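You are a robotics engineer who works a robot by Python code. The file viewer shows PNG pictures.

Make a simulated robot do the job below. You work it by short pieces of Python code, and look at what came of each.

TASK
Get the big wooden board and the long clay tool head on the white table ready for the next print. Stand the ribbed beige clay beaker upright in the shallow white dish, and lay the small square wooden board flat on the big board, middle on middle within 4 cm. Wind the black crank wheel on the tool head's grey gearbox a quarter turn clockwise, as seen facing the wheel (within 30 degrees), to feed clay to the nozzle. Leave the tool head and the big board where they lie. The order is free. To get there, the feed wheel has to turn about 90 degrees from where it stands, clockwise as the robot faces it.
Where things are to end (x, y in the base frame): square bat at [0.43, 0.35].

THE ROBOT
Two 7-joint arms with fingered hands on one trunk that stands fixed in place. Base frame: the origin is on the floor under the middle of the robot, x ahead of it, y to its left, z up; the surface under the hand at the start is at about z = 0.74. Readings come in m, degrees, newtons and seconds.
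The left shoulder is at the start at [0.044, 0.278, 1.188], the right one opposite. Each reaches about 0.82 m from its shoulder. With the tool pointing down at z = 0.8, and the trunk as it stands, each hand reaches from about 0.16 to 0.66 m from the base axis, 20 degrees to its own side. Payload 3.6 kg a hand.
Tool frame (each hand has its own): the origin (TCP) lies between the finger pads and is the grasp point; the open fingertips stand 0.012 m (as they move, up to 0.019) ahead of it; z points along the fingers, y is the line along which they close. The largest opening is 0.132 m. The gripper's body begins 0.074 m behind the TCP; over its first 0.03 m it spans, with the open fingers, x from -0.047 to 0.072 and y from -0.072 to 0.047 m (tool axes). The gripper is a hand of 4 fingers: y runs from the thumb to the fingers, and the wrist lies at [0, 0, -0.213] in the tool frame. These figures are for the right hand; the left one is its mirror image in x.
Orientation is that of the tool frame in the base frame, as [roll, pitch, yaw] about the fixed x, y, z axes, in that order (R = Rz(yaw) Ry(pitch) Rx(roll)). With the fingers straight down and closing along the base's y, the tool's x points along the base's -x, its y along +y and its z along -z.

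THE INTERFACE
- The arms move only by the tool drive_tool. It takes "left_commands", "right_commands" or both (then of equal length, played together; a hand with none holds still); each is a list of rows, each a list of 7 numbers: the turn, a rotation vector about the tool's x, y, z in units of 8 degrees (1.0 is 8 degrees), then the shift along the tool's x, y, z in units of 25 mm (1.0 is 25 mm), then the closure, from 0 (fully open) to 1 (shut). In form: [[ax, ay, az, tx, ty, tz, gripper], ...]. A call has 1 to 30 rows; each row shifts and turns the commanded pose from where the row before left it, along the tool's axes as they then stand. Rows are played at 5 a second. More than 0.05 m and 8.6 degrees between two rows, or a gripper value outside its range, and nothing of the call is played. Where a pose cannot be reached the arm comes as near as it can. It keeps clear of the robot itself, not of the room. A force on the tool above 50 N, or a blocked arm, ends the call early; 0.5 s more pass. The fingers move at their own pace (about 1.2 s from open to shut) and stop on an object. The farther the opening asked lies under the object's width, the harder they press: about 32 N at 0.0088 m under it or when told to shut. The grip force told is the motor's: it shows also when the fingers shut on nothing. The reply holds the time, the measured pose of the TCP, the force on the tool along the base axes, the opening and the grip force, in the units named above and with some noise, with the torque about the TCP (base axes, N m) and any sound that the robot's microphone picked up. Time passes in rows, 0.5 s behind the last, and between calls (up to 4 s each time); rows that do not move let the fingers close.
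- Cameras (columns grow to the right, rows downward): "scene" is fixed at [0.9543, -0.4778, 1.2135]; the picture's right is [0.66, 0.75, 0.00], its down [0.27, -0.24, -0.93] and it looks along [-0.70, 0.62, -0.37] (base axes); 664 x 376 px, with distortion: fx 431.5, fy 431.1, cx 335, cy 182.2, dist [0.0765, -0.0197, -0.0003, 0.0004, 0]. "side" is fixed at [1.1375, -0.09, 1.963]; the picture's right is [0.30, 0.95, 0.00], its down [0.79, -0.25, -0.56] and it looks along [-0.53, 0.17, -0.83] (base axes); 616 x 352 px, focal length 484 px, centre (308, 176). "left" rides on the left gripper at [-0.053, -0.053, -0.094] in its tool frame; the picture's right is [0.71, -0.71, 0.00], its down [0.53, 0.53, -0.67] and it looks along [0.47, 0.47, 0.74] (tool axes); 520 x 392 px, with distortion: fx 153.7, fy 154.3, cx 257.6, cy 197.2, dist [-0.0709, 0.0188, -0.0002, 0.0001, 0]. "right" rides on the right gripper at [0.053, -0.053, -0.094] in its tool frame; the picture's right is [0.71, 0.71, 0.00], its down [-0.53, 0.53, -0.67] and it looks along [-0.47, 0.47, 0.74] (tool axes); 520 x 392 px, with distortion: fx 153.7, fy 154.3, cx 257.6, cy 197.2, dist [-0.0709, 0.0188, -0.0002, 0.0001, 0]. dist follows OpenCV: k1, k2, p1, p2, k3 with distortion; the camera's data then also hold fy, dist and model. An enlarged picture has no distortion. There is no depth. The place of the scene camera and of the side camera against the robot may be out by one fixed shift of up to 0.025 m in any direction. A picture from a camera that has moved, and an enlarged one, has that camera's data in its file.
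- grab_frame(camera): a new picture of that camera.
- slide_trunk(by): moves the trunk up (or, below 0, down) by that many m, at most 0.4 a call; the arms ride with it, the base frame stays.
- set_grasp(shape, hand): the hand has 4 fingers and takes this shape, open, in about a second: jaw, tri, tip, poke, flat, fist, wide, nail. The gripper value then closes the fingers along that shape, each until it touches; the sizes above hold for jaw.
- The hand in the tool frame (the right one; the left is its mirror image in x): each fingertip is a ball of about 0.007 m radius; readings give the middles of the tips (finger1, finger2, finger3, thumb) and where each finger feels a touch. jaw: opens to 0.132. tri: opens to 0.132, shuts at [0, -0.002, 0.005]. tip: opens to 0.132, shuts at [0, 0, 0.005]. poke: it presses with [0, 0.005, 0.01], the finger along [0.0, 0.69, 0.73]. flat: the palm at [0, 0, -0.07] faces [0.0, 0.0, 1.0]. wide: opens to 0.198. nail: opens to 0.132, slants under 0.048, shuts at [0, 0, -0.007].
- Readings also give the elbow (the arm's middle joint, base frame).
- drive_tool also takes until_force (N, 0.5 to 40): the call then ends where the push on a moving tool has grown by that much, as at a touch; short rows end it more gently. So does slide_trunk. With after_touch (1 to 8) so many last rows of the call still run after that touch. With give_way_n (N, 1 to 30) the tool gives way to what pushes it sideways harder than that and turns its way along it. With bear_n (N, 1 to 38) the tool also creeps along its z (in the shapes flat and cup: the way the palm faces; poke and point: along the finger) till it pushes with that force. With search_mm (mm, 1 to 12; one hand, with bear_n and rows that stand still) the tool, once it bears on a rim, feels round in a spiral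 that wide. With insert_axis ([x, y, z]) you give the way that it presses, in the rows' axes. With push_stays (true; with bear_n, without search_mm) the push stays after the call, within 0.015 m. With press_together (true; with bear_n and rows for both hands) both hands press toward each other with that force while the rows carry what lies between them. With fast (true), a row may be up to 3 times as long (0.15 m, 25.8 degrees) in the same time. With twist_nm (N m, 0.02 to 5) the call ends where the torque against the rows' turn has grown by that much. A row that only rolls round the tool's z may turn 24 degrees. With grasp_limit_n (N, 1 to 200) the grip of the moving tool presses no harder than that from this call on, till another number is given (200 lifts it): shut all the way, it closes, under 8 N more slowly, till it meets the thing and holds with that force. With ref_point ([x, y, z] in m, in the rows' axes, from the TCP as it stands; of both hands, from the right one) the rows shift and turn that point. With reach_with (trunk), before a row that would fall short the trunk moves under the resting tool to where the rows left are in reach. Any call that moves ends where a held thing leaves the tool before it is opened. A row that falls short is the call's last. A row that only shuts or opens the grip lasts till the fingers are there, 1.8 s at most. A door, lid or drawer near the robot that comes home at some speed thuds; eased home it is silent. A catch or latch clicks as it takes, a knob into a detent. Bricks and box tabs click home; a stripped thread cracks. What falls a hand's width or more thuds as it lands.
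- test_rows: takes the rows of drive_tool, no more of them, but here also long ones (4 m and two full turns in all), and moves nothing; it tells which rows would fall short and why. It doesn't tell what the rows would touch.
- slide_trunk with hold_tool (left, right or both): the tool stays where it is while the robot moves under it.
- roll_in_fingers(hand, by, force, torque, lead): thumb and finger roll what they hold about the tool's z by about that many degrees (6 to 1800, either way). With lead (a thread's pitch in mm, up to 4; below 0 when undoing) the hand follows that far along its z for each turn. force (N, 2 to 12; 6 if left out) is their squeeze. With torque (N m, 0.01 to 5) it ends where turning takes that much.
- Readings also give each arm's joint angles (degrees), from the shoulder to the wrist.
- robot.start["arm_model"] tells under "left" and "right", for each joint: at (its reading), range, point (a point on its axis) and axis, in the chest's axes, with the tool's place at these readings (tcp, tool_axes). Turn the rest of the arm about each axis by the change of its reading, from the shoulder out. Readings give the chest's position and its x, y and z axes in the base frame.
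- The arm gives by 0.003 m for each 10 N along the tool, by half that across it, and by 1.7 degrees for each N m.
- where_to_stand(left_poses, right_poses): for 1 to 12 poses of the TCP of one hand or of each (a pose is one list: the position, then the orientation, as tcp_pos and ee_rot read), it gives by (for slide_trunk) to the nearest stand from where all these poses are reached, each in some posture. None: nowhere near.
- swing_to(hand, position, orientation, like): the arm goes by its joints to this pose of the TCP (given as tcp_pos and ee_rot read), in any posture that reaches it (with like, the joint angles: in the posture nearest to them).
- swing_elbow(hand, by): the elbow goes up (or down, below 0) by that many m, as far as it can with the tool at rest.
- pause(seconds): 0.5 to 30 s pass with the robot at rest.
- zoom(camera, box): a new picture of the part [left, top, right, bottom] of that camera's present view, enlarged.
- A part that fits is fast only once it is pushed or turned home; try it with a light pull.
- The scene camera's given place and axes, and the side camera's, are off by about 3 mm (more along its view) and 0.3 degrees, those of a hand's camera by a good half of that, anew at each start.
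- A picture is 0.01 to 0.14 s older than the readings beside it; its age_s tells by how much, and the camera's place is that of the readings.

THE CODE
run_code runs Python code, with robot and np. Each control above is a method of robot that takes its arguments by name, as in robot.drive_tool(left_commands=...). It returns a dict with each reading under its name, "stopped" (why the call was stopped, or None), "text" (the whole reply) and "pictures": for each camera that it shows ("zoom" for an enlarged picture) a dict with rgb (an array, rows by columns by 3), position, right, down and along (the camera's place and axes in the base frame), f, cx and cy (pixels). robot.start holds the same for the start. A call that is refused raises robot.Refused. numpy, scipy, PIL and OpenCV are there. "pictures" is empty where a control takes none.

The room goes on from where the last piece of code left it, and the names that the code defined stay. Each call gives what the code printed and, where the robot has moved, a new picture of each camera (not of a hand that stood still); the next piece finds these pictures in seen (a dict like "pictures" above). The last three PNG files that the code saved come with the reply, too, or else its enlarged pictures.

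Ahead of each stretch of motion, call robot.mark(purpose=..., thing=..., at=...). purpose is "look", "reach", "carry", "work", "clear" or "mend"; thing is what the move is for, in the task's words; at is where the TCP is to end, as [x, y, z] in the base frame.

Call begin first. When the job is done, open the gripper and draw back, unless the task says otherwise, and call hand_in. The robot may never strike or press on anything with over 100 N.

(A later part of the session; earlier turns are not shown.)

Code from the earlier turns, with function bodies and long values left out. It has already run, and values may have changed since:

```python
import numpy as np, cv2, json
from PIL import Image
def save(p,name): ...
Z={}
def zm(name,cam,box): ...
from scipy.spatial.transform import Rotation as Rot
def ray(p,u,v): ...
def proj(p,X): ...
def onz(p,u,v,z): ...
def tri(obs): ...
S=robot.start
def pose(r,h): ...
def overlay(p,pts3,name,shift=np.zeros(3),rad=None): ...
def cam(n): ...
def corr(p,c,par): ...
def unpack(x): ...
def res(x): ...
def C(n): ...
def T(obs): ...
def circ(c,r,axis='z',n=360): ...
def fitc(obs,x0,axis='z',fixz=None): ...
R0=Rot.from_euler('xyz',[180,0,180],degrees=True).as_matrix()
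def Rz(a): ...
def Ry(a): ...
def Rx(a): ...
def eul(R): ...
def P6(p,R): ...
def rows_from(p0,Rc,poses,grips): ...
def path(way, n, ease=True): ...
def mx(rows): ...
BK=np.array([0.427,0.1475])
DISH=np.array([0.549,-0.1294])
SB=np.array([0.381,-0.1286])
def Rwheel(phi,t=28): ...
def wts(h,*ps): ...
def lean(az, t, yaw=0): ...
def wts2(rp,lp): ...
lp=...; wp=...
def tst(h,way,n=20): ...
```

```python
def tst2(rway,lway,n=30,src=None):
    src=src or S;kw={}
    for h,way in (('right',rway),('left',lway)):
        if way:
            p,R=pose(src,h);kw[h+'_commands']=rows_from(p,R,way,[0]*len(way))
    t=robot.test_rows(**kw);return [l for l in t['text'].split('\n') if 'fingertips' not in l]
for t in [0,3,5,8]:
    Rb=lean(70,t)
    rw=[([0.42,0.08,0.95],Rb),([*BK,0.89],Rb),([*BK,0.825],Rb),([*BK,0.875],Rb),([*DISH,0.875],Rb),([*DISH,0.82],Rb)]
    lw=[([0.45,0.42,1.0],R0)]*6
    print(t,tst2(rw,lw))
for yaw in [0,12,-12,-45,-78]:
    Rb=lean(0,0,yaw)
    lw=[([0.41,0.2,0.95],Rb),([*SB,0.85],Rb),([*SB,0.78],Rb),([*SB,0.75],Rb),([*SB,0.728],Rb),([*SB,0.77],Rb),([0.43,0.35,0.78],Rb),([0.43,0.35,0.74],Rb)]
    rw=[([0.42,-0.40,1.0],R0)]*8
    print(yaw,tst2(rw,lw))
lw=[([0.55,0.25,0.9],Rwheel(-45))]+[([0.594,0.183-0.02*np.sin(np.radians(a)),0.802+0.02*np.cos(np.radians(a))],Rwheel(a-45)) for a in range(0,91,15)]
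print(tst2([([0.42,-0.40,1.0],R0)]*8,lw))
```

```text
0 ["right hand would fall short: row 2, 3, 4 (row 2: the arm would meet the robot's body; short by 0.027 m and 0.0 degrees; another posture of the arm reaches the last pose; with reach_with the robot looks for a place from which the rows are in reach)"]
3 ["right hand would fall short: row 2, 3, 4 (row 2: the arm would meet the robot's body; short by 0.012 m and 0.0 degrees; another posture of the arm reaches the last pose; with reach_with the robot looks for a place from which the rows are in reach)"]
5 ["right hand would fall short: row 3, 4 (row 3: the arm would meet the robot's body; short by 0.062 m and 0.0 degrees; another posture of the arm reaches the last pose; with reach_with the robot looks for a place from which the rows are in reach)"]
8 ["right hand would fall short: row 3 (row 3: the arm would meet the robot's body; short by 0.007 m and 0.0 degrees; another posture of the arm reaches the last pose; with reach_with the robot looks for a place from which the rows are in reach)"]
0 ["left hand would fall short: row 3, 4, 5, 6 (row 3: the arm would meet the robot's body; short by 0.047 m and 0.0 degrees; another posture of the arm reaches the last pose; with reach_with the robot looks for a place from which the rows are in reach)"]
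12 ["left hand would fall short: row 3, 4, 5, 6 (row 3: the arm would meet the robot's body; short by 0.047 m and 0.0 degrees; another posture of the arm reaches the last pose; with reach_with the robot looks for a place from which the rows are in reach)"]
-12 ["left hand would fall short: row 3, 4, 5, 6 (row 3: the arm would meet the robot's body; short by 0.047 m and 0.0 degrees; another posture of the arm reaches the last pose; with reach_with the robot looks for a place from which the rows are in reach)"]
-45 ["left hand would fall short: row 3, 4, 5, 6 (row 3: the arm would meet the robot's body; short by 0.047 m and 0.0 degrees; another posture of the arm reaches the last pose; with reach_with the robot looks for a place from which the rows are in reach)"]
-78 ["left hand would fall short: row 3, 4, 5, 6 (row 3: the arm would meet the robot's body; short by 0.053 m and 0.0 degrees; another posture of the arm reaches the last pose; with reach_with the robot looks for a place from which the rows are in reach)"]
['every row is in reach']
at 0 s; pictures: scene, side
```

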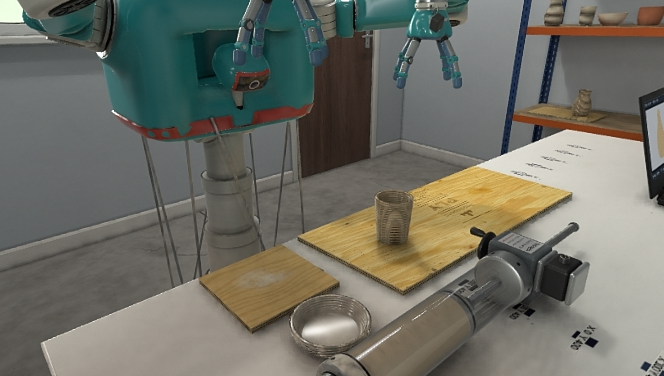

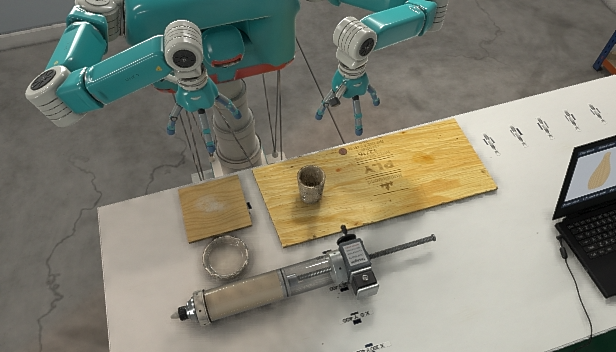

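```python
import re
def short(t):
    s=' '.join(t)
    if 'every row' in s: return 'ok'
    m=re.search(r'short: (row [\d, ]+).*?: (.*?); short by ([\d.]+) m and ([\d.]+)',s);return (m.group(1),m.group(2)[:30],m.group(3),m.group(4)) if m else s[:120]
def dense(h,way,n,src=None):
    p,R=pose(src or S,h);return path([(p,R)]+way,n,ease=False)
for dz in [0.05,0.1,0.15,0.2,0.25,0.3]:
    out=[]
    for t in [0,5,10]:
        Rb=lean(70,t)
        rw=dense('right',[([0.42,0.1,0.95+dz],Rb),([*BK,0.89+dz],Rb),([*BK,0.825+dz],Rb)],14)+[([*BK,0.85+dz],Rb),([*BK,0.875+dz],Rb),([0.48,0.03,0.875+dz],Rb),([*DISH,0.875+dz],Rb),([*DISH,0.82+dz],Rb)]
        lw=[([0.45,0.45,1.0],R0)]*len(rw)
        out.append(short(tst2(rw,lw)))
    Rb=lean(0,0,-12)
    lw=dense('left',[([0.41,0.1,0.88+dz],Rb),([*SB,0.80+dz],Rb),([*SB,0.728+dz],Rb)],16)+[([*SB,0.75+dz],Rb),([*SB,0.77+dz],Rb),([0.4,0.1,0.78+dz],Rb),([0.43,0.35,0.78+dz],Rb),([0.43,0.35,0.74+dz],Rb)]
    rw=[([0.42,-0.45,1.0],R0)]*len(lw)
    print(dz,out,'SB',short(tst2(rw,lw)))
```

```text
0.05 [('row 11, 12, 13, 14, 15, 16 ', "the arm would meet the robot's", '0.017', '0.0'), ('row 14 ', "the arm would meet the robot's", '0.023', '0.0'), 'ok'] SB ('row 16, 17 ', "the arm would meet the robot's", '0.033', '0.0')
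0.1 [('row 11, 12, 13, 14, 15, 16 ', "the arm would meet the robot's", '0.028', '0.0'), 'ok', 'ok'] SB ok
0.15 [('row 10, 11, 12, 13, 14, 15, 16 ', "the arm would meet the robot's", '0.021', '0.0'), ('row 12, 16 ', "the arm would meet the robot's", '0.009', '0.0'), 'ok'] SB ok
0.2 [('row 9, 10, 11, 12, 13, 14, 15, 16 ', "the arm would meet the robot's", '0.018', '0.0'), ('row 10, 11, 12, 13, 14, 15, 16 ', "the arm would meet the robot's", '0.007', '0.0'), 'ok'] SB ok
0.25 [('row 8, 9, 10, 11, 12, 13, 14, 15, 16, 17 ', "the arm would meet the robot's", '0.005', '0.0'), ('row 9, 10, 11, 12, 13, 14, 15, 16 ', "the arm would meet the robot's", '0.008', '0.0'), 'ok'] SB ok
0.3 [('row 8, 9, 10, 11, 12, 13, 14, 15, 16, 17 ', "the arm would meet the robot's", '0.01', '0.0'), ('row 9, 10, 11, 12, 13, 14, 15, 16, 17 ', "the arm would meet the robot's", '0.018', '0.0'), ('row 10, 11, 12, 13, 14, 15, 16 ', "the arm would meet the robot's", '0.008', '0.0')] SB ok
at 0 s; pictures: scene, side
```

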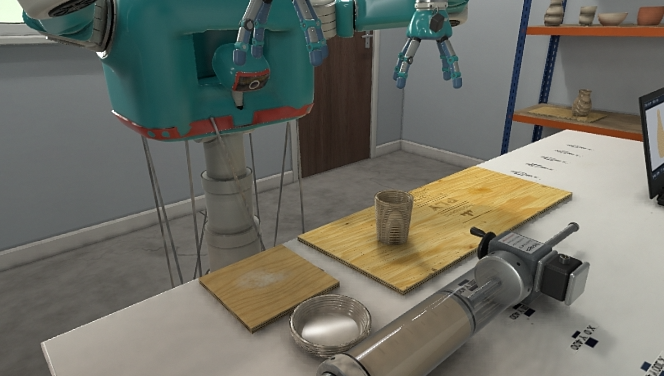

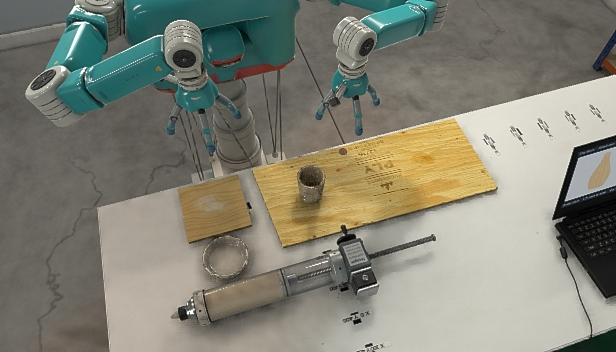

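```python
robot.mark(purpose='reach',thing='ribbed beige clay beaker',at=[0.427,0.1475,0.828])
r=robot.slide_trunk(by=-0.12);print(r['text']);cur=r
```

```text
time_s: 1.9
left_tcp_pos: [0.4089, 0.2465, 0.9515]
left_ee_rot: [-180.0, 0.0, 180.0]
left_force: [-0.5, 0.7, -0.1]
left_moment: [0.01, 0.01, 0.02]
left_opening: 0.1321
left_grip_force: 0.0
left_shape: jaw
left_fingertips: [[-0.0726, 0.0003, 0.0047], [-0.0006, 0.0729, 0.0044], [0.0728, 0.0004, 0.0046], [-0.0006, -0.0732, 0.004]]
left_joint angles: [74.3, 63.1, -44.2, 116.1, -82.0, 108.0, -20.6]
left_elbow: [0.2847, 0.4923, 1.0729]
right_tcp_pos: [0.4095, -0.0928, 1.0198]
right_ee_rot: [-180.0, 0.0, -180.0]
right_force: [0.0, 0.1, 0.7]
right_moment: [0.01, -0.02, 0.0]
right_opening: 0.132
right_grip_force: 0.0
right_shape: jaw
right_fingertips: [[0.0716, -0.0005, 0.0049], [-0.0004, 0.072, 0.0049], [-0.0717, 0.0005, 0.0042], [0.0002, -0.0731, 0.005]]
right_joint angles: [92.3, 36.9, -46.5, 100.9, 99.6, -115.3, -4.2]
right_elbow: [0.3601, -0.3482, 1.1076]
trunk travel left (down, up): [-0.33, 0.346]
chest position: [0.0164, -0.0002, 1.0561]
chest axes: [[0.9973, 0.0, -0.074], [0.0, 1.0, -0.0001], [0.074, 0.0, 0.9973]]
at 2 s; pictures: scene, right, left, side
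```

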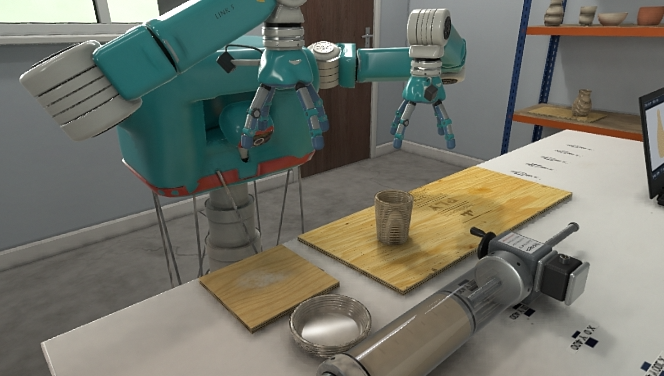

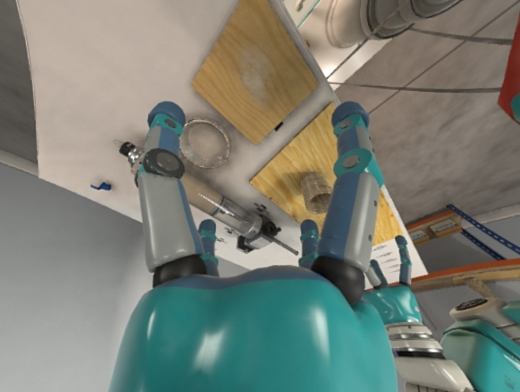

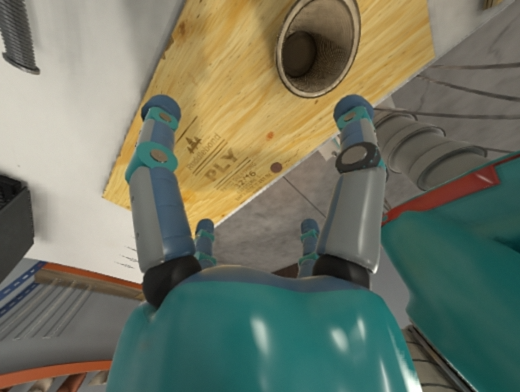

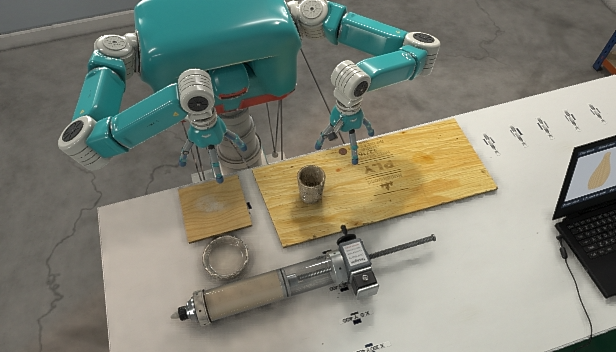

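```python
def tst2(rway,lway,src=None):
    src=src or cur;kw={}
    for h,way in (('right',rway),('left',lway)):
        if way:
            p,R=pose(src,h);kw[h+'_commands']=rows_from(p,R,way,[0]*len(way))
    t=robot.test_rows(**kw);return [l for l in t['text'].split('\n') if 'fingertips' not in l]
def dense(h,way,n,ease=False):
    p,R=pose(cur,h);return path([(p,R)]+way,n,ease=ease)
for t in [0,3,5,7,10]:
  for az in [50,70,90]:
    Rb=lean(az,t)
    rw=dense('right',[([0.425,0.10,0.93],Rb),([*BK,0.875],Rb),([*BK,0.828],Rb)],14)+[([*BK,0.85],Rb),([0.43,0.135,0.875],Rb),([0.48,0.03,0.875],Rb),([*DISH,0.875],Rb),([*DISH,0.82],Rb)]
    lw=dense('left',[([0.53,0.36,0.95],Rwheel(-35))],8);lw+= [lw[-1]]*(len(rw)-8)
    print(t,az,short(tst2(rw,lw)))
Rb=lean(0,0,-12)
lw=dense('left',[([0.41,0.1,0.88],Rb),([*SB,0.80],Rb),([*SB,0.728],Rb)],16)+[([*SB,0.75],Rb),([*SB,0.77],Rb),([0.4,0.1,0.78],Rb),([0.43,0.35,0.78],Rb),([0.43,0.35,0.74],Rb)]
print('SB',short(tst2([([0.42,-0.40,0.95],R0)]*len(lw),lw)))
zm('l3','left',[255,0,385,110])
im=np.array(Z['l3']['rgb']).astype(np.uint8).copy()
for q in proj(Z['l3'],circ([*BK,0.8484],0.0392,n=90)): cv2.circle(im,(int(round(q[0])),int(round(q[1]))),1,(255,0,0),-1)
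Image.fromarray(im).save('l3.png')
```

```text
0 50 ('row 11, 12, 13, 14, 15, 16 ', "the arm would meet the robot's", '0.012', '0.0')
0 70 ('row 11, 12, 13, 14, 15, 16 ', "the arm would meet the robot's", '0.012', '0.0')
0 90 ('row 11, 12, 13, 14, 15, 16 ', "the arm would meet the robot's", '0.012', '0.0')
3 50 ('row 12, 13, 14 ', "the arm would meet the robot's", '0.014', '0.0')
3 70 ('row 12, 13 ', "the arm would meet the robot's", '0.012', '0.0')
3 90 ('row 12, 13, 14, 15 ', "the arm would meet the robot's", '0.012', '0.0')
5 50 ok
5 70 ok
5 90 ok
7 50 ok
7 70 ok
7 90 ok
10 50 ok
10 70 ok
10 90 ok
SB ok
at 2 s; pictures: scene, side, l3.png
```

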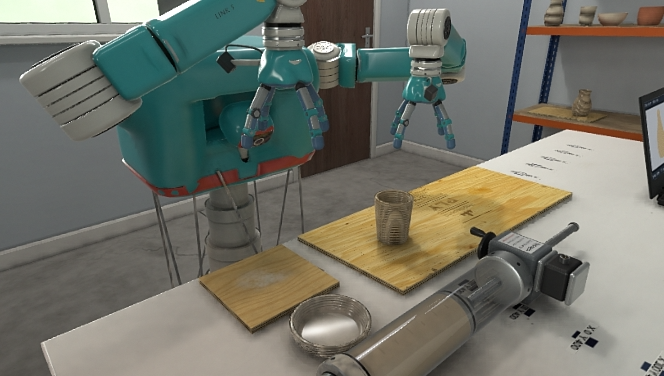

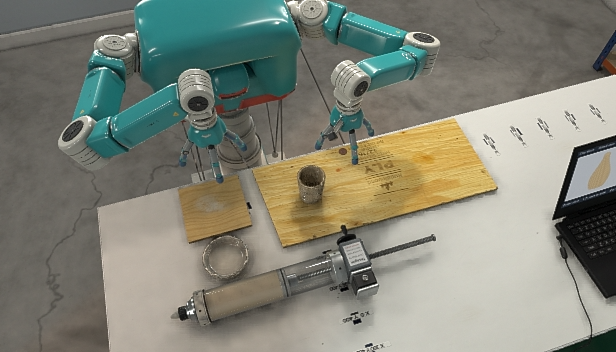

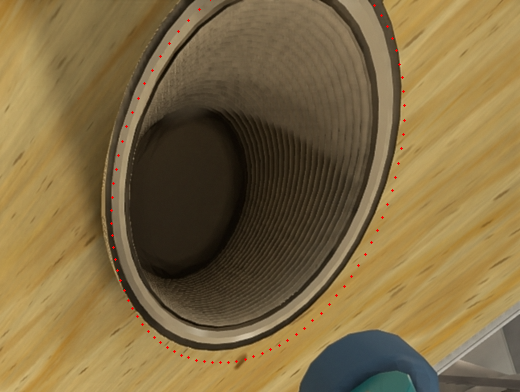

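```python
def go(rway=None,lway=None,rg=None,lg=None,test=True,**kw):
    global cur
    a={}
    for h,way,g in (('right',rway,rg),('left',lway,lg)):
        if way:
            p,R=pose(cur,h)
            gs=list(g) if hasattr(g,'__len__') else [g]*len(way)
            a[h+'_commands']=rows_from(p,R,way,[float(x) for x in gs]);print(h,'max step',mx(a[h+'_commands']))
    if test:
        t=robot.test_rows(**a)['text']
        if 'every row' not in t: print(t);return None
    cur=robot.drive_tool(**a,**kw);print('stopped:',cur['stopped']);print(cur['text']);return cur
BK=np.array([0.4275,0.1472])
Rb=lean(60,7)
rw=dense('right',[([0.418,0.06,0.945],Rb),([0.425,0.138,0.885],Rb),([*BK,0.828],Rb)],16,ease=True)
lw=dense('left',[([0.53,0.36,0.95],Rwheel(-35))],11,ease=True);lw+=[lw[-1]]*5
tl=np.array(cur['right_fingertips']);tl[:,:2]*=0.063/0.073
for p,R in rw:
    w=tl@R.T+p;dr=np.linalg.norm(w[:,:2]-BK,axis=1)-0.0392;dzz=w[:,2]-0.8484
    print(p,np.round(np.where(dzz>0,np.hypot(np.maximum(dr,0),dzz),dr).min()-0.007,3))
robot.mark(purpose='reach',thing='ribbed beige clay beaker',at=[*BK,0.828])
go(rw,lw,np.minimum(np.arange(1,17)*0.02,0.14),0)
```

```text
[ 0.4097 -0.0883  1.0182] 0.206
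[ 0.4102 -0.0756  1.0136] 0.196
[ 0.411  -0.0567  1.0061] 0.179
[ 0.4121 -0.0346  0.9965] 0.161
[ 0.4133 -0.0122  0.9857] 0.142
[0.4147 0.0099 0.9741] 0.125
[0.4161 0.0319 0.9618] 0.109
[0.4175 0.0536 0.9489] 0.095
[0.4191 0.0754 0.936 ] 0.082
[0.4208 0.0974 0.9236] 0.07
[0.4227 0.1184 0.9095] 0.055
[0.4246 0.1354 0.891 ] 0.036
[0.426  0.1427 0.8675] 0.019
[0.4269 0.1461 0.8469] 0.015
[0.4274 0.1471 0.8329] 0.015
[0.4275 0.1472 0.828 ] 0.015
right max step (np.float64(1.4), np.float64(0.0254))
left max step (np.float64(4.9), np.float64(0.0184))
stopped: None
time_s: 6.3
left_tcp_pos: [0.531, 0.3599, 0.9493]
left_ee_rot: [-141.5, 22.6, -163.1]
left_force: [0.0, 0.3, 0.2]
left_moment: [0.01, 0.0, 0.0]
left_opening: 0.1321
left_grip_force: 0.0
left_shape: jaw
left_fingertips: [[-0.0726, 0.0003, 0.0047], [-0.0006, 0.0729, 0.0044], [0.0728, 0.0004, 0.0046], [-0.0006, -0.0732, 0.004]]
left_joint angles: [45.5, 84.9, -30.3, 101.5, -72.2, 57.5, -57.4]
left_elbow: [0.1626, 0.5702, 1.0659]
right_tcp_pos: [0.4261, 0.148, 0.8278]
right_ee_rot: [173.9, 3.3, 179.9]
right_force: [-0.2, -0.5, 0.0]
right_moment: [0.0, 0.0, -0.01]
right_opening: 0.1123
right_grip_force: 0.0
right_shape: jaw
right_fingertips: [[0.0638, 0.0002, 0.0045], [-0.0009, 0.0639, 0.0044], [-0.065, -0.0004, 0.0049], [-0.0003, -0.0638, 0.0044]]
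right_joint angles: [95.2, 0.9, -73.4, 65.3, 83.8, -81.8, -7.4]
right_elbow: [0.3444, -0.1561, 1.0516]
left joints allow a turn about the tool's z of: [110.0, -230.0]
right joints allow a turn about the tool's z of: [180.0, -160.0]
trunk travel left (down, up): [-0.33, 0.346]
chest position: [0.0164, -0.0002, 1.0556]
chest axes: [[0.9972, 0.0, -0.0743], [0.0, 1.0, 0.0], [0.0743, 0.0, 0.9972]]
at 6 s; pictures: scene, right, left, side
```

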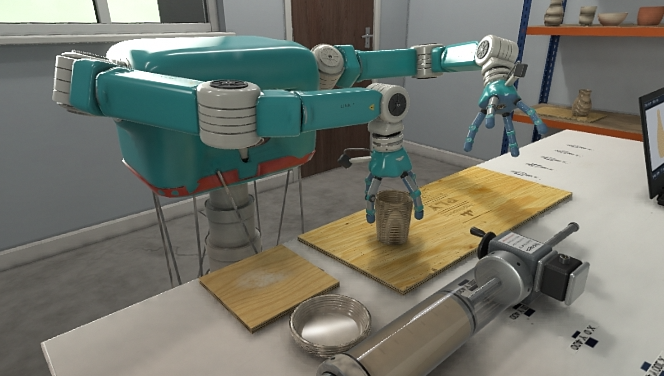

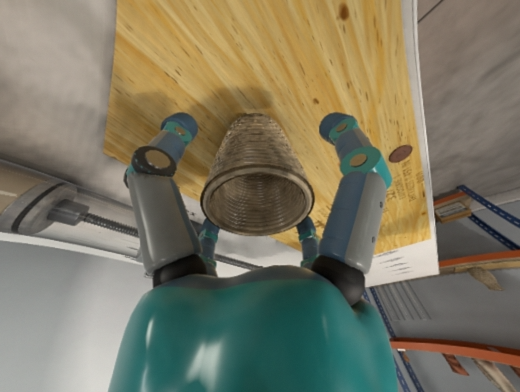

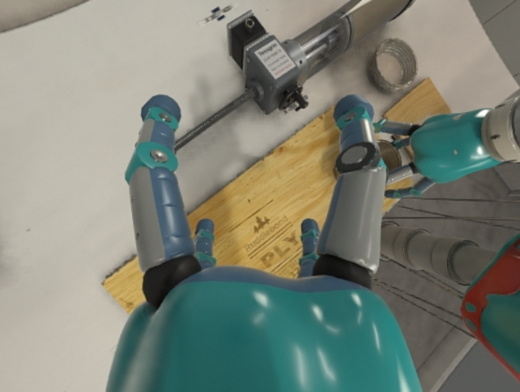

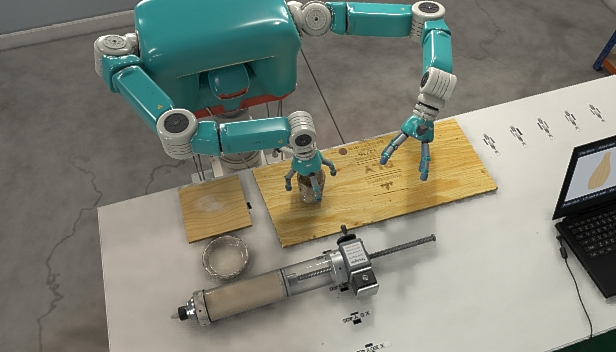

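```python
cur=robot.drive_tool(right_commands=[[0,0,0,0,0,0,1.0]],grasp_limit_n=8);print(cur['stopped']);print(cur['text'])
zm('s5','scene',[340,150,450,260])
```

```text
None
time_s: 9.2
left_tcp_pos: [0.5312, 0.36, 0.9492]
left_ee_rot: [-141.5, 22.6, -163.1]
left_force: [0.4, -0.8, -0.5]
left_mean force: [0.11, 0.07, 0.19]
left_moment: [-0.02, 0.0, -0.02]
left_opening: 0.1321
left_grip_force: 0.0
left_shape: jaw
left_fingertips: [[-0.0726, 0.0003, 0.0047], [-0.0006, 0.0729, 0.0044], [0.0728, 0.0004, 0.0046], [-0.0006, -0.0732, 0.004]]
left_joint angles: [45.5, 84.9, -30.3, 101.4, -72.2, 57.5, -57.4]
left_elbow: [0.1626, 0.5702, 1.0659]
right_tcp_pos: [0.4263, 0.148, 0.8273]
right_ee_rot: [173.9, 3.3, 179.8]
right_force: [0.8, 0.0, 0.1]
right_mean force: [-0.09, -0.02, -0.07]
right_moment: [-0.02, 0.01, 0.02]
right_opening: 0.0666
right_grip_force: 8.3
right_shape: jaw
right_fingertips: [[0.0384, 0.0001, 0.005], [0.0002, 0.0394, 0.0052], [-0.0418, 0.0007, 0.0047], [0.0003, -0.0404, 0.0046]]
right_touch: [[0.0346, 0.0002, 0.0054], [-0.0007, 0.0347, 0.0048], [-0.0365, -0.0009, 0.0044], [-0.0006, -0.0363, 0.0048]]
right_joint angles: [95.2, 0.9, -73.4, 65.2, 83.8, -81.8, -7.4]
right_elbow: [0.3444, -0.1561, 1.0516]
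right joints allow a turn about the tool's z of: [180.0, -160.0]
trunk travel left (down, up): [-0.33, 0.346]
chest position: [0.0166, -0.0001, 1.0556]
chest axes: [[0.9972, 0.0, -0.0745], [0.0, 1.0, -0.0001], [0.0745, 0.0001, 0.9972]]
at 9 s; pictures: scene, right, side, s5.png
```

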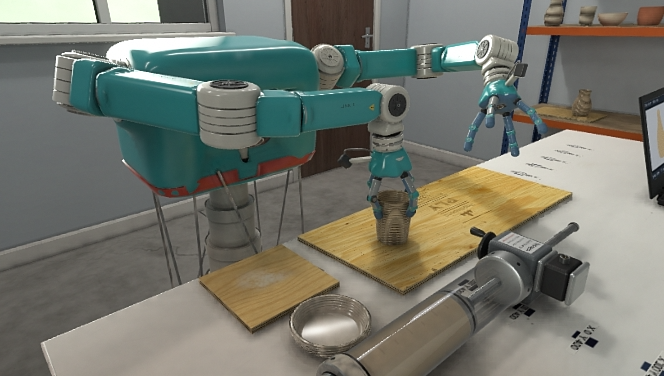

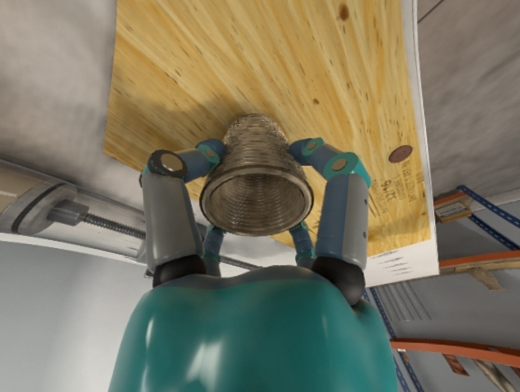

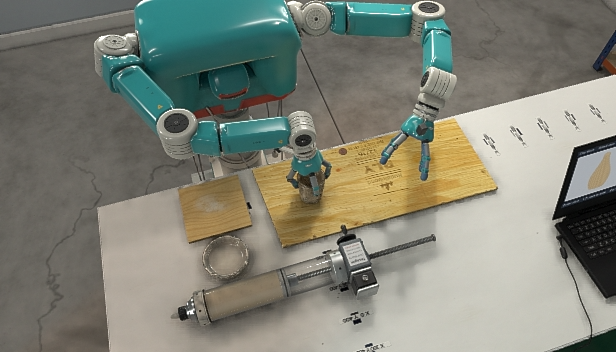

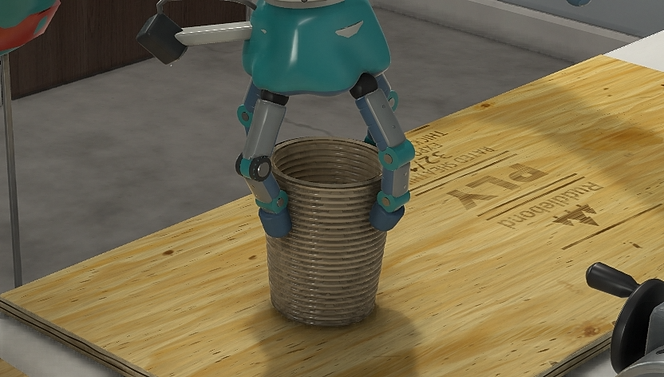

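```python
p,R=pose(cur,'right');off=BK-p[:2];D=DISH-off
rw=dense('right',[([*(p[:2]+[0.002,-0.004]),0.853],Rb),([0.445,0.105,0.878],Rb),([*(D+[-0.018,0.04]),0.88],Rb),([*(D+[-0.001,0.003]),0.858],Rb),([*D,0.833],Rb)],22,ease=True)
for q,_ in rw: print(q)
robot.mark(purpose='carry',thing='ribbed beige clay beaker',at=[*D,0.82])
go(rw,None,1.0)
zm('s6','scene',[270,220,400,376])
```

```text
[0.4263 0.1479 0.8302]
[0.4267 0.1473 0.8384]
[0.428  0.1446 0.8512]
[0.4321 0.1353 0.8643]
[0.4386 0.1201 0.874 ]
[0.4462 0.1021 0.8781]
[0.4542 0.0836 0.8785]
[0.4622 0.0652 0.8789]
[0.4702 0.0467 0.8792]
[0.4782 0.0283 0.8794]
[0.4863 0.0098 0.8796]
[ 0.4943 -0.0086  0.8797]
[ 0.5024 -0.027   0.8799]
[ 0.5105 -0.0454  0.8799]
[ 0.5187 -0.0638  0.88  ]
[ 0.5269 -0.0822  0.88  ]
[ 0.5352 -0.1002  0.8777]
[ 0.5425 -0.1159  0.8695]
[ 0.5469 -0.1259  0.8571]
[ 0.5476 -0.128   0.8442]
[ 0.5478 -0.1286  0.8359]
[ 0.5478 -0.1286  0.833 ]
right max step (np.float64(0.1), np.float64(0.0201))
stopped: None
time_s: 14.0
left_tcp_pos: [0.5309, 0.3598, 0.9497]
left_ee_rot: [-141.5, 22.6, -163.1]
left_force: [0.3, 0.1, 0.3]
left_moment: [0.0, 0.02, 0.01]
left_opening: 0.1321
left_grip_force: 0.0
left_shape: jaw
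left_fingertips: [[-0.0726, 0.0003, 0.0047], [-0.0006, 0.0729, 0.0044], [0.0728, 0.0004, 0.0046], [-0.0006, -0.0732, 0.004]]
left_joint angles: [45.6, 85.0, -30.2, 101.5, -72.1, 57.6, -57.3]
left_elbow: [0.162, 0.5729, 1.0621]
right_tcp_pos: [0.5474, -0.1283, 0.8376]
right_ee_rot: [174.1, 3.5, -180.0]
right_force: [0.1, -0.8, -1.3]
right_moment: [0.01, 0.0, 0.01]
right_opening: 0.0665
right_grip_force: 7.7
right_shape: jaw
right_fingertips: [[0.0385, 0.0, 0.0063], [0.0002, 0.0394, 0.0052], [-0.0418, 0.0007, 0.0047], [0.0003, -0.0404, 0.0046]]
right_touch: [[0.0339, -0.0005, 0.0049], [-0.0006, 0.0348, 0.004], [-0.0363, -0.0009, 0.0043], [-0.0011, -0.0358, 0.005]]
right_joint angles: [83.6, 40.6, -70.0, 81.9, 87.3, -82.7, -32.5]
right_elbow: [0.3547, -0.3766, 1.0542]
right joints allow a turn about the tool's z of: [200.0, -140.0]
trunk travel left (down, up): [-0.33, 0.346]
chest position: [0.0174, 0.0011, 1.0531]
chest axes: [[0.9972, 0.0, -0.0752], [0.0, 1.0, 0.0], [0.0752, 0.0, 0.9972]]
at 14 s; pictures: scene, right, side, s6.png
```

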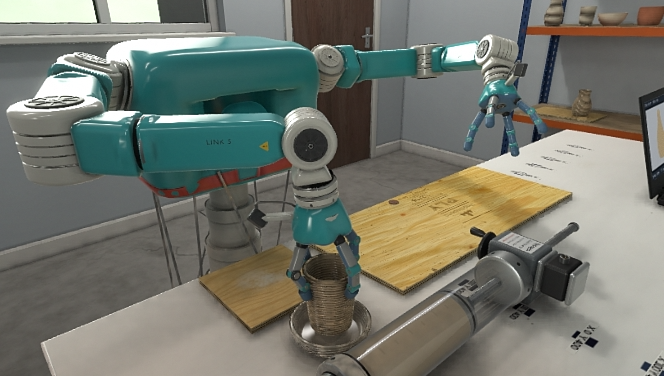

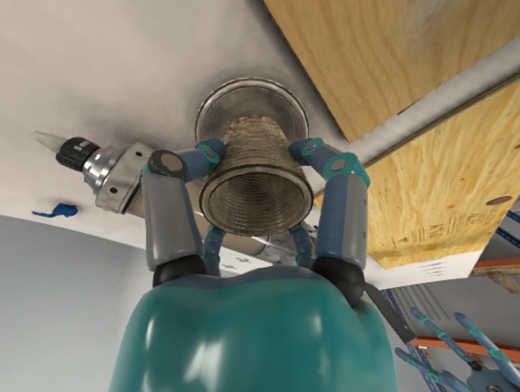

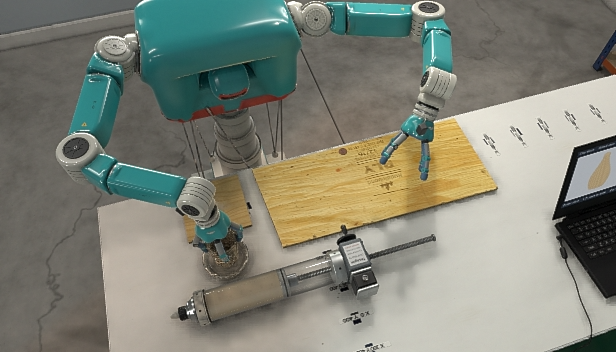

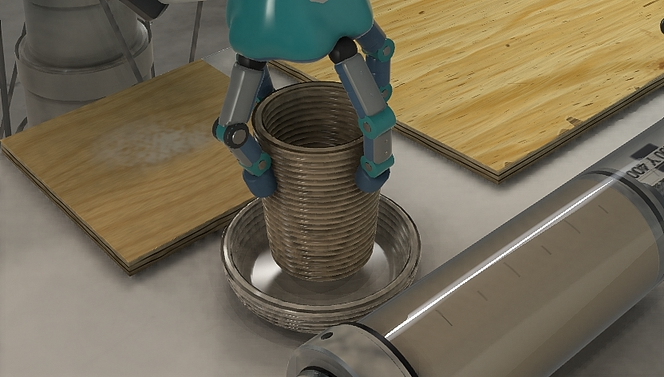

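```python
def lin(h,d,n):
    p,R=pose(cur,h);return [(p+np.array(d)*(i+1)/n,R) for i in range(n)]
go(lin('right',[0,0,-0.0245],10),None,1.0,until_force=2.0)
zm('s6','scene',[270,220,400,376])
```

```text
right max step (np.float64(0.0), np.float64(0.0025))
stopped: stopped in row 8 (right hand): the force on the tool changed by as much as was asked; the commanded pose now lies on the row's line, as far along as the tool got
time_s: 16.1
left_tcp_pos: [0.5308, 0.3599, 0.9491]
left_ee_rot: [-141.5, 22.6, -163.1]
left_force: [0.4, 0.4, 0.3]
left_moment: [0.04, 0.01, -0.01]
left_opening: 0.1321
left_grip_force: 0.1
left_shape: jaw
left_fingertips: [[-0.0726, 0.0003, 0.0047], [-0.0006, 0.0729, 0.0044], [0.0728, 0.0004, 0.0046], [-0.0006, -0.0732, 0.004]]
left_joint angles: [45.5, 85.0, -30.3, 101.5, -72.1, 57.6, -57.3]
left_elbow: [0.162, 0.5729, 1.0621]
right_tcp_pos: [0.5471, -0.1291, 0.8205]
right_ee_rot: [174.2, 3.6, 179.9]
right_force: [1.1, 0.1, 1.0]
right_moment: [-0.01, 0.02, -0.02]
right_opening: 0.0669
right_grip_force: 8.1
right_shape: jaw
right_fingertips: [[0.0378, -0.0001, 0.0054], [0.0002, 0.0394, 0.0052], [-0.0418, 0.0007, 0.0047], [0.0003, -0.0404, 0.0046]]
right_touch: [[0.0342, -0.0005, 0.0048], [-0.0006, 0.0352, 0.0044], [-0.0374, -0.0013, 0.0038], [-0.0001, -0.0352, 0.0055]]
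right_joint angles: [82.1, 39.9, -70.5, 81.2, 86.0, -81.4, -32.9]
right_elbow: [0.3533, -0.38, 1.0453]
right joints allow a turn about the tool's z of: [200.0, -130.0]
trunk travel left (down, up): [-0.331, 0.345]
chest position: [0.0172, 0.0011, 1.0531]
chest axes: [[0.9972, 0.0, -0.075], [0.0, 1.0, 0.0], [0.075, 0.0001, 0.9972]]
stopped in row 8 (right hand): the force on the tool changed by as much as was asked; the commanded pose now lies on the row's line, as far along as the tool got
at 16 s; pictures: scene, right, side, s6.png
```

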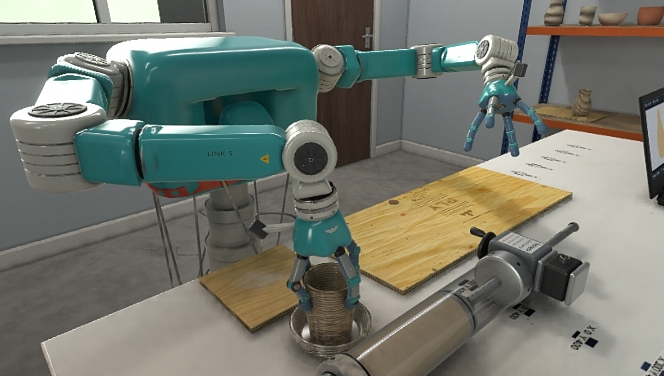

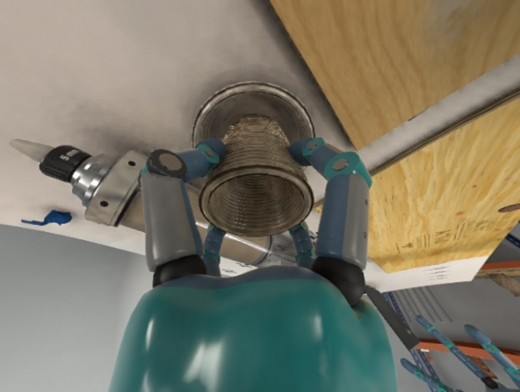

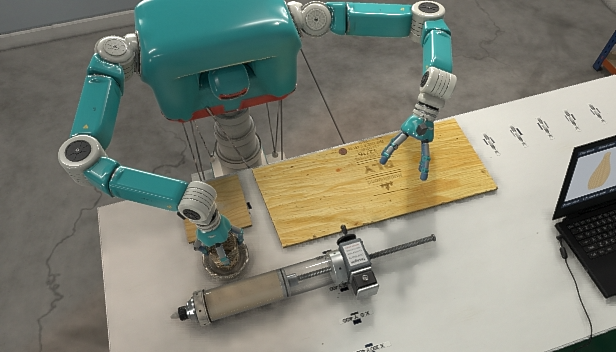

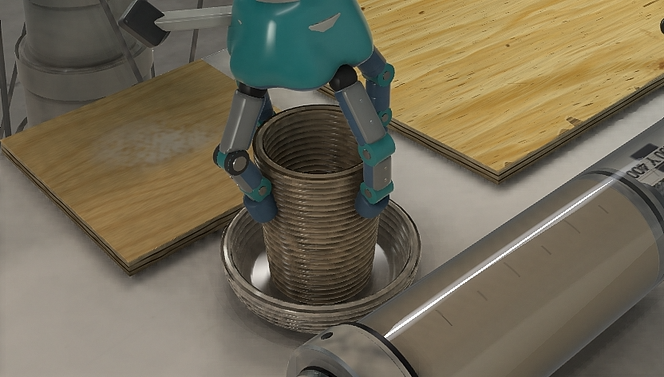

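```python
p,R=pose(cur,'right')
robot.mark(purpose='clear',thing='ribbed beige clay beaker',at=[0.43,-0.39,0.95])
rw=[(p,R)]*3+dense('right',[(p+[-0.001,-0.002,0.035],R),(p+[-0.008,-0.02,0.078],R),([0.50,-0.25,0.94],R0),([0.43,-0.39,0.95],R0)],14,ease=True)
for q,_ in rw: print(q)
go(rw,None,[0.14]*9+[0.05]+[0]*7)
zm('s6','scene',[270,220,400,376])
```

```text
[ 0.5471 -0.1291  0.8205]
[ 0.5471 -0.1291  0.8205]
[ 0.5471 -0.1291  0.8205]
[ 0.5471 -0.1292  0.8275]
[ 0.5465 -0.1303  0.8469]
[ 0.5443 -0.1357  0.8743]
[ 0.5383 -0.1512  0.9006]
[ 0.5293 -0.1753  0.9172]
[ 0.5195 -0.2014  0.9283]
[ 0.5088 -0.2287  0.9362]
[ 0.4968 -0.2573  0.9409]
[ 0.4838 -0.2858  0.9442]
[ 0.4702 -0.3141  0.9468]
[ 0.456  -0.342   0.9487]
[ 0.4427 -0.3668  0.9497]
[ 0.4334 -0.3839  0.95  ]
[ 0.43 -0.39  0.95]
right max step (np.float64(2.4), np.float64(0.0315))
stopped: None
time_s: 21.2
left_tcp_pos: [0.5306, 0.3599, 0.9492]
left_ee_rot: [-141.5, 22.6, -163.1]
left_force: [0.6, 0.1, 0.0]
left_moment: [0.0, 0.03, 0.03]
left_opening: 0.1321
left_grip_force: 0.0
left_shape: jaw
left_fingertips: [[-0.0726, 0.0003, 0.0047], [-0.0006, 0.0729, 0.0044], [0.0728, 0.0004, 0.0046], [-0.0006, -0.0732, 0.004]]
left_joint angles: [45.0, 84.6, -30.5, 101.5, -72.4, 57.1, -57.6]
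left_elbow: [0.1619, 0.574, 1.0633]
right_tcp_pos: [0.4307, -0.3919, 0.949]
right_ee_rot: [179.7, 0.2, -179.9]
right_force: [-0.1, 0.0, -0.1]
right_moment: [-0.01, 0.04, 0.05]
right_opening: 0.1319
right_grip_force: 0.1
right_shape: jaw
right_fingertips: [[0.0732, -0.0001, 0.0049], [0.0001, 0.0734, 0.0053], [-0.0727, -0.0003, 0.0051], [0.0001, -0.0728, 0.0048]]
right_joint angles: [76.5, 87.0, -58.8, 108.1, 102.4, -94.7, -49.9]
right_elbow: [0.1906, -0.5535, 1.1305]
right joints allow a turn about the tool's z of: [220.0, -120.0]
trunk travel left (down, up): [-0.331, 0.345]
chest position: [0.0158, -0.0003, 1.0595]
chest axes: [[0.9974, 0.0, -0.0718], [0.0, 1.0, 0.0], [0.0718, 0.0, 0.9974]]
at 21 s; pictures: scene, right, side, s6.png
```

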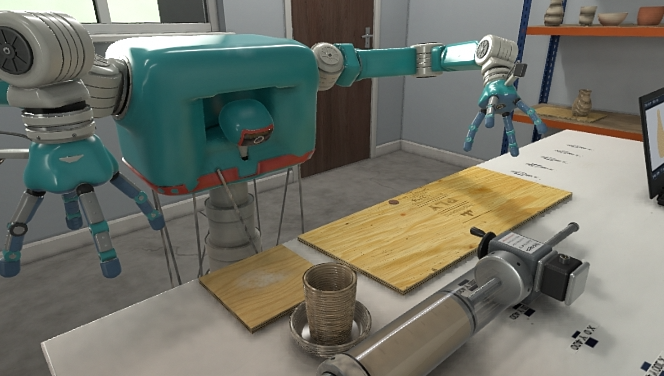

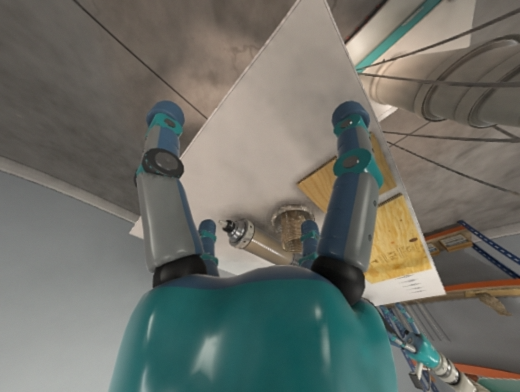

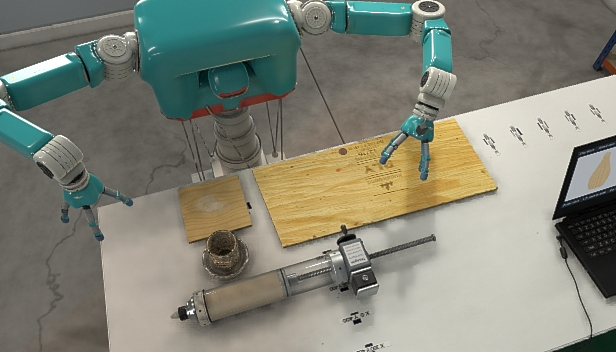

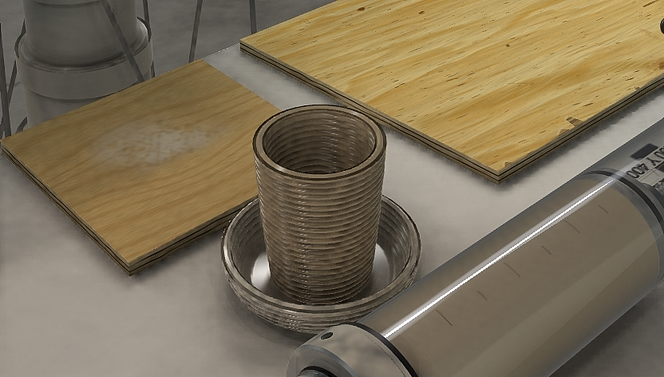

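```python
robot.mark(purpose='reach',thing='black crank wheel',at=[0.593,0.183,0.822])
cur=robot.set_grasp(shape='tip',hand='left');print(cur['text'])
zm('l4','left',[268,76,324,122]);zm('s7','scene',[440,50,580,190]);zm('d9','side',[360,100,470,195])
```

```text
time_s: 22.1
left_tcp_pos: [0.5307, 0.3599, 0.9494]
left_ee_rot: [-141.5, 22.6, -163.1]
left_force: [0.7, 0.5, 0.6]
left_moment: [-0.01, 0.0, 0.01]
left_opening: 0.1321
left_grip_force: 0.0
left_shape: tip
left_fingertips: [[-0.0937, -0.0001, -0.0079], [-0.0006, 0.0729, 0.0044], [0.0937, 0.0005, -0.009], [-0.0006, -0.0732, 0.004]]
left_joint angles: [45.0, 84.7, -30.5, 101.5, -72.4, 57.1, -57.6]
left_elbow: [0.1619, 0.574, 1.0633]
right_tcp_pos: [0.4309, -0.3917, 0.9491]
right_ee_rot: [179.8, 0.2, -179.9]
right_force: [-0.3, -0.6, -0.2]
right_moment: [0.03, 0.02, -0.02]
right_opening: 0.1319
right_grip_force: 0.0
right_shape: jaw
right_fingertips: [[0.0732, -0.0001, 0.0049], [0.0001, 0.0734, 0.0053], [-0.0727, -0.0003, 0.0051], [0.0001, -0.0728, 0.0048]]
right_joint angles: [76.5, 86.9, -58.8, 108.1, 102.4, -94.7, -49.8]
right_elbow: [0.1906, -0.5535, 1.1305]
trunk travel left (down, up): [-0.336, 0.34]
chest position: [0.0159, -0.0003, 1.0595]
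chest axes: [[0.9974, 0.0, -0.0719], [0.0, 1.0, 0.0], [0.0719, 0.0, 0.9974]]
at 22 s; pictures: scene, side, l4.png, s7.png, d9.png
```

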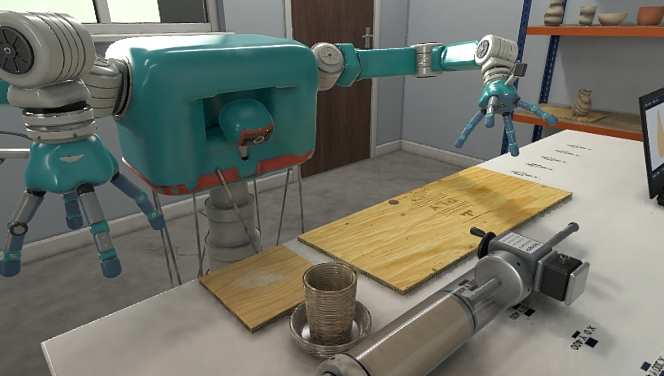

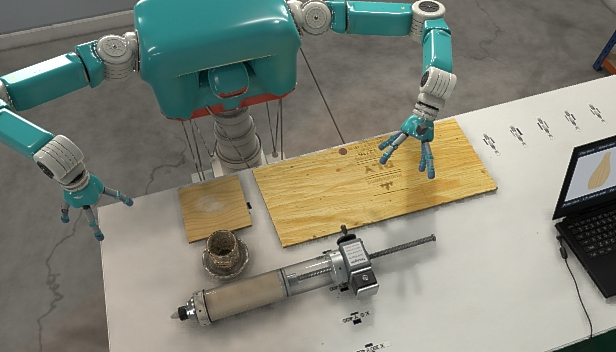

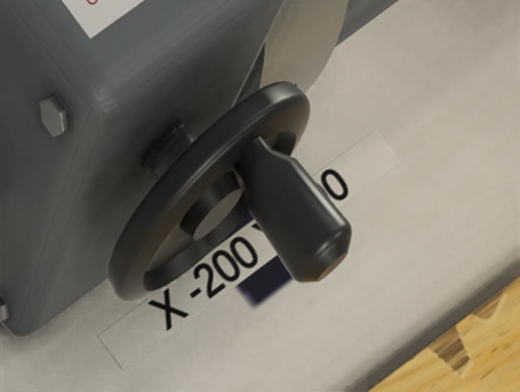

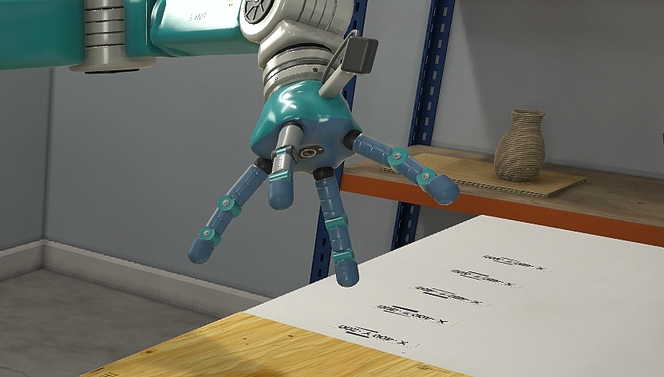

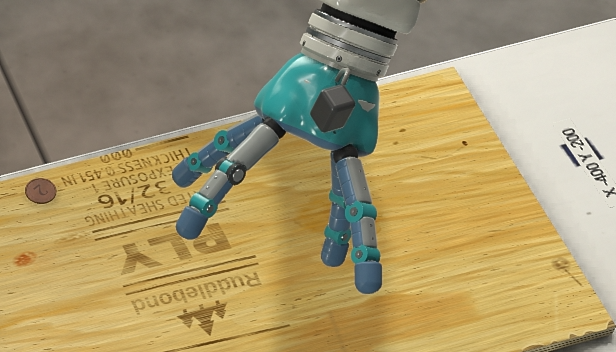

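```python
print('label',T([('s3',455,129),('d6',444,253),('l4',91,39)]))
print('knob tip',T([('r4',353,207),('s3',155,112),('d6',245,60),('l4',331,266)]))
print('knob base',T([('r4',283,252),('s3',258,155),('d6',288,172),('l4',256,153)]))
print('hub',T([('r4',270,207),('l4',218,214)]))
def over(n,P,name,col=(255,0,0)):
    im=np.array(Z[n]['rgb']).astype(np.uint8).copy()
    for q in proj(C(n),P): cv2.circle(im,(int(round(q[0])),int(round(q[1]))),1,col,-1)
    if name: Image.fromarray(im).save(name)
    return im
def model(h,xw=(0.6135,0.621),rw=0.0285,kn=(0.1828,0.8225)):
    return np.vstack([circ([xw[0],*h],rw,'x',50),circ([xw[1],*h],rw,'x',50),circ([0.5845,*kn],0.0065,'x',20),circ([0.602,*kn],0.0065,'x',20),[[0.613,*h]]])
M=model((0.1835,0.8020))
over('l4',M,'o1.png');over('r4',M,'o2.png');over('s3',M,'o3.png')
```

```text
label (array([0.6459, 0.2066, 0.8339]), array([0.0007, 0.0006, 0.0012]))
knob tip (array([0.5833, 0.1837, 0.8224]), array([0.0019, 0.0017, 0.0007, 0.0014]))
knob base (array([0.6112, 0.1834, 0.822 ]), array([0.0007, 0.0015, 0.0002, 0.0014]))
hub (array([0.6137, 0.1841, 0.8015]), array([0.0004, 0.0004]))
at 22 s; pictures: o1.png, o2.png, o3.png
```

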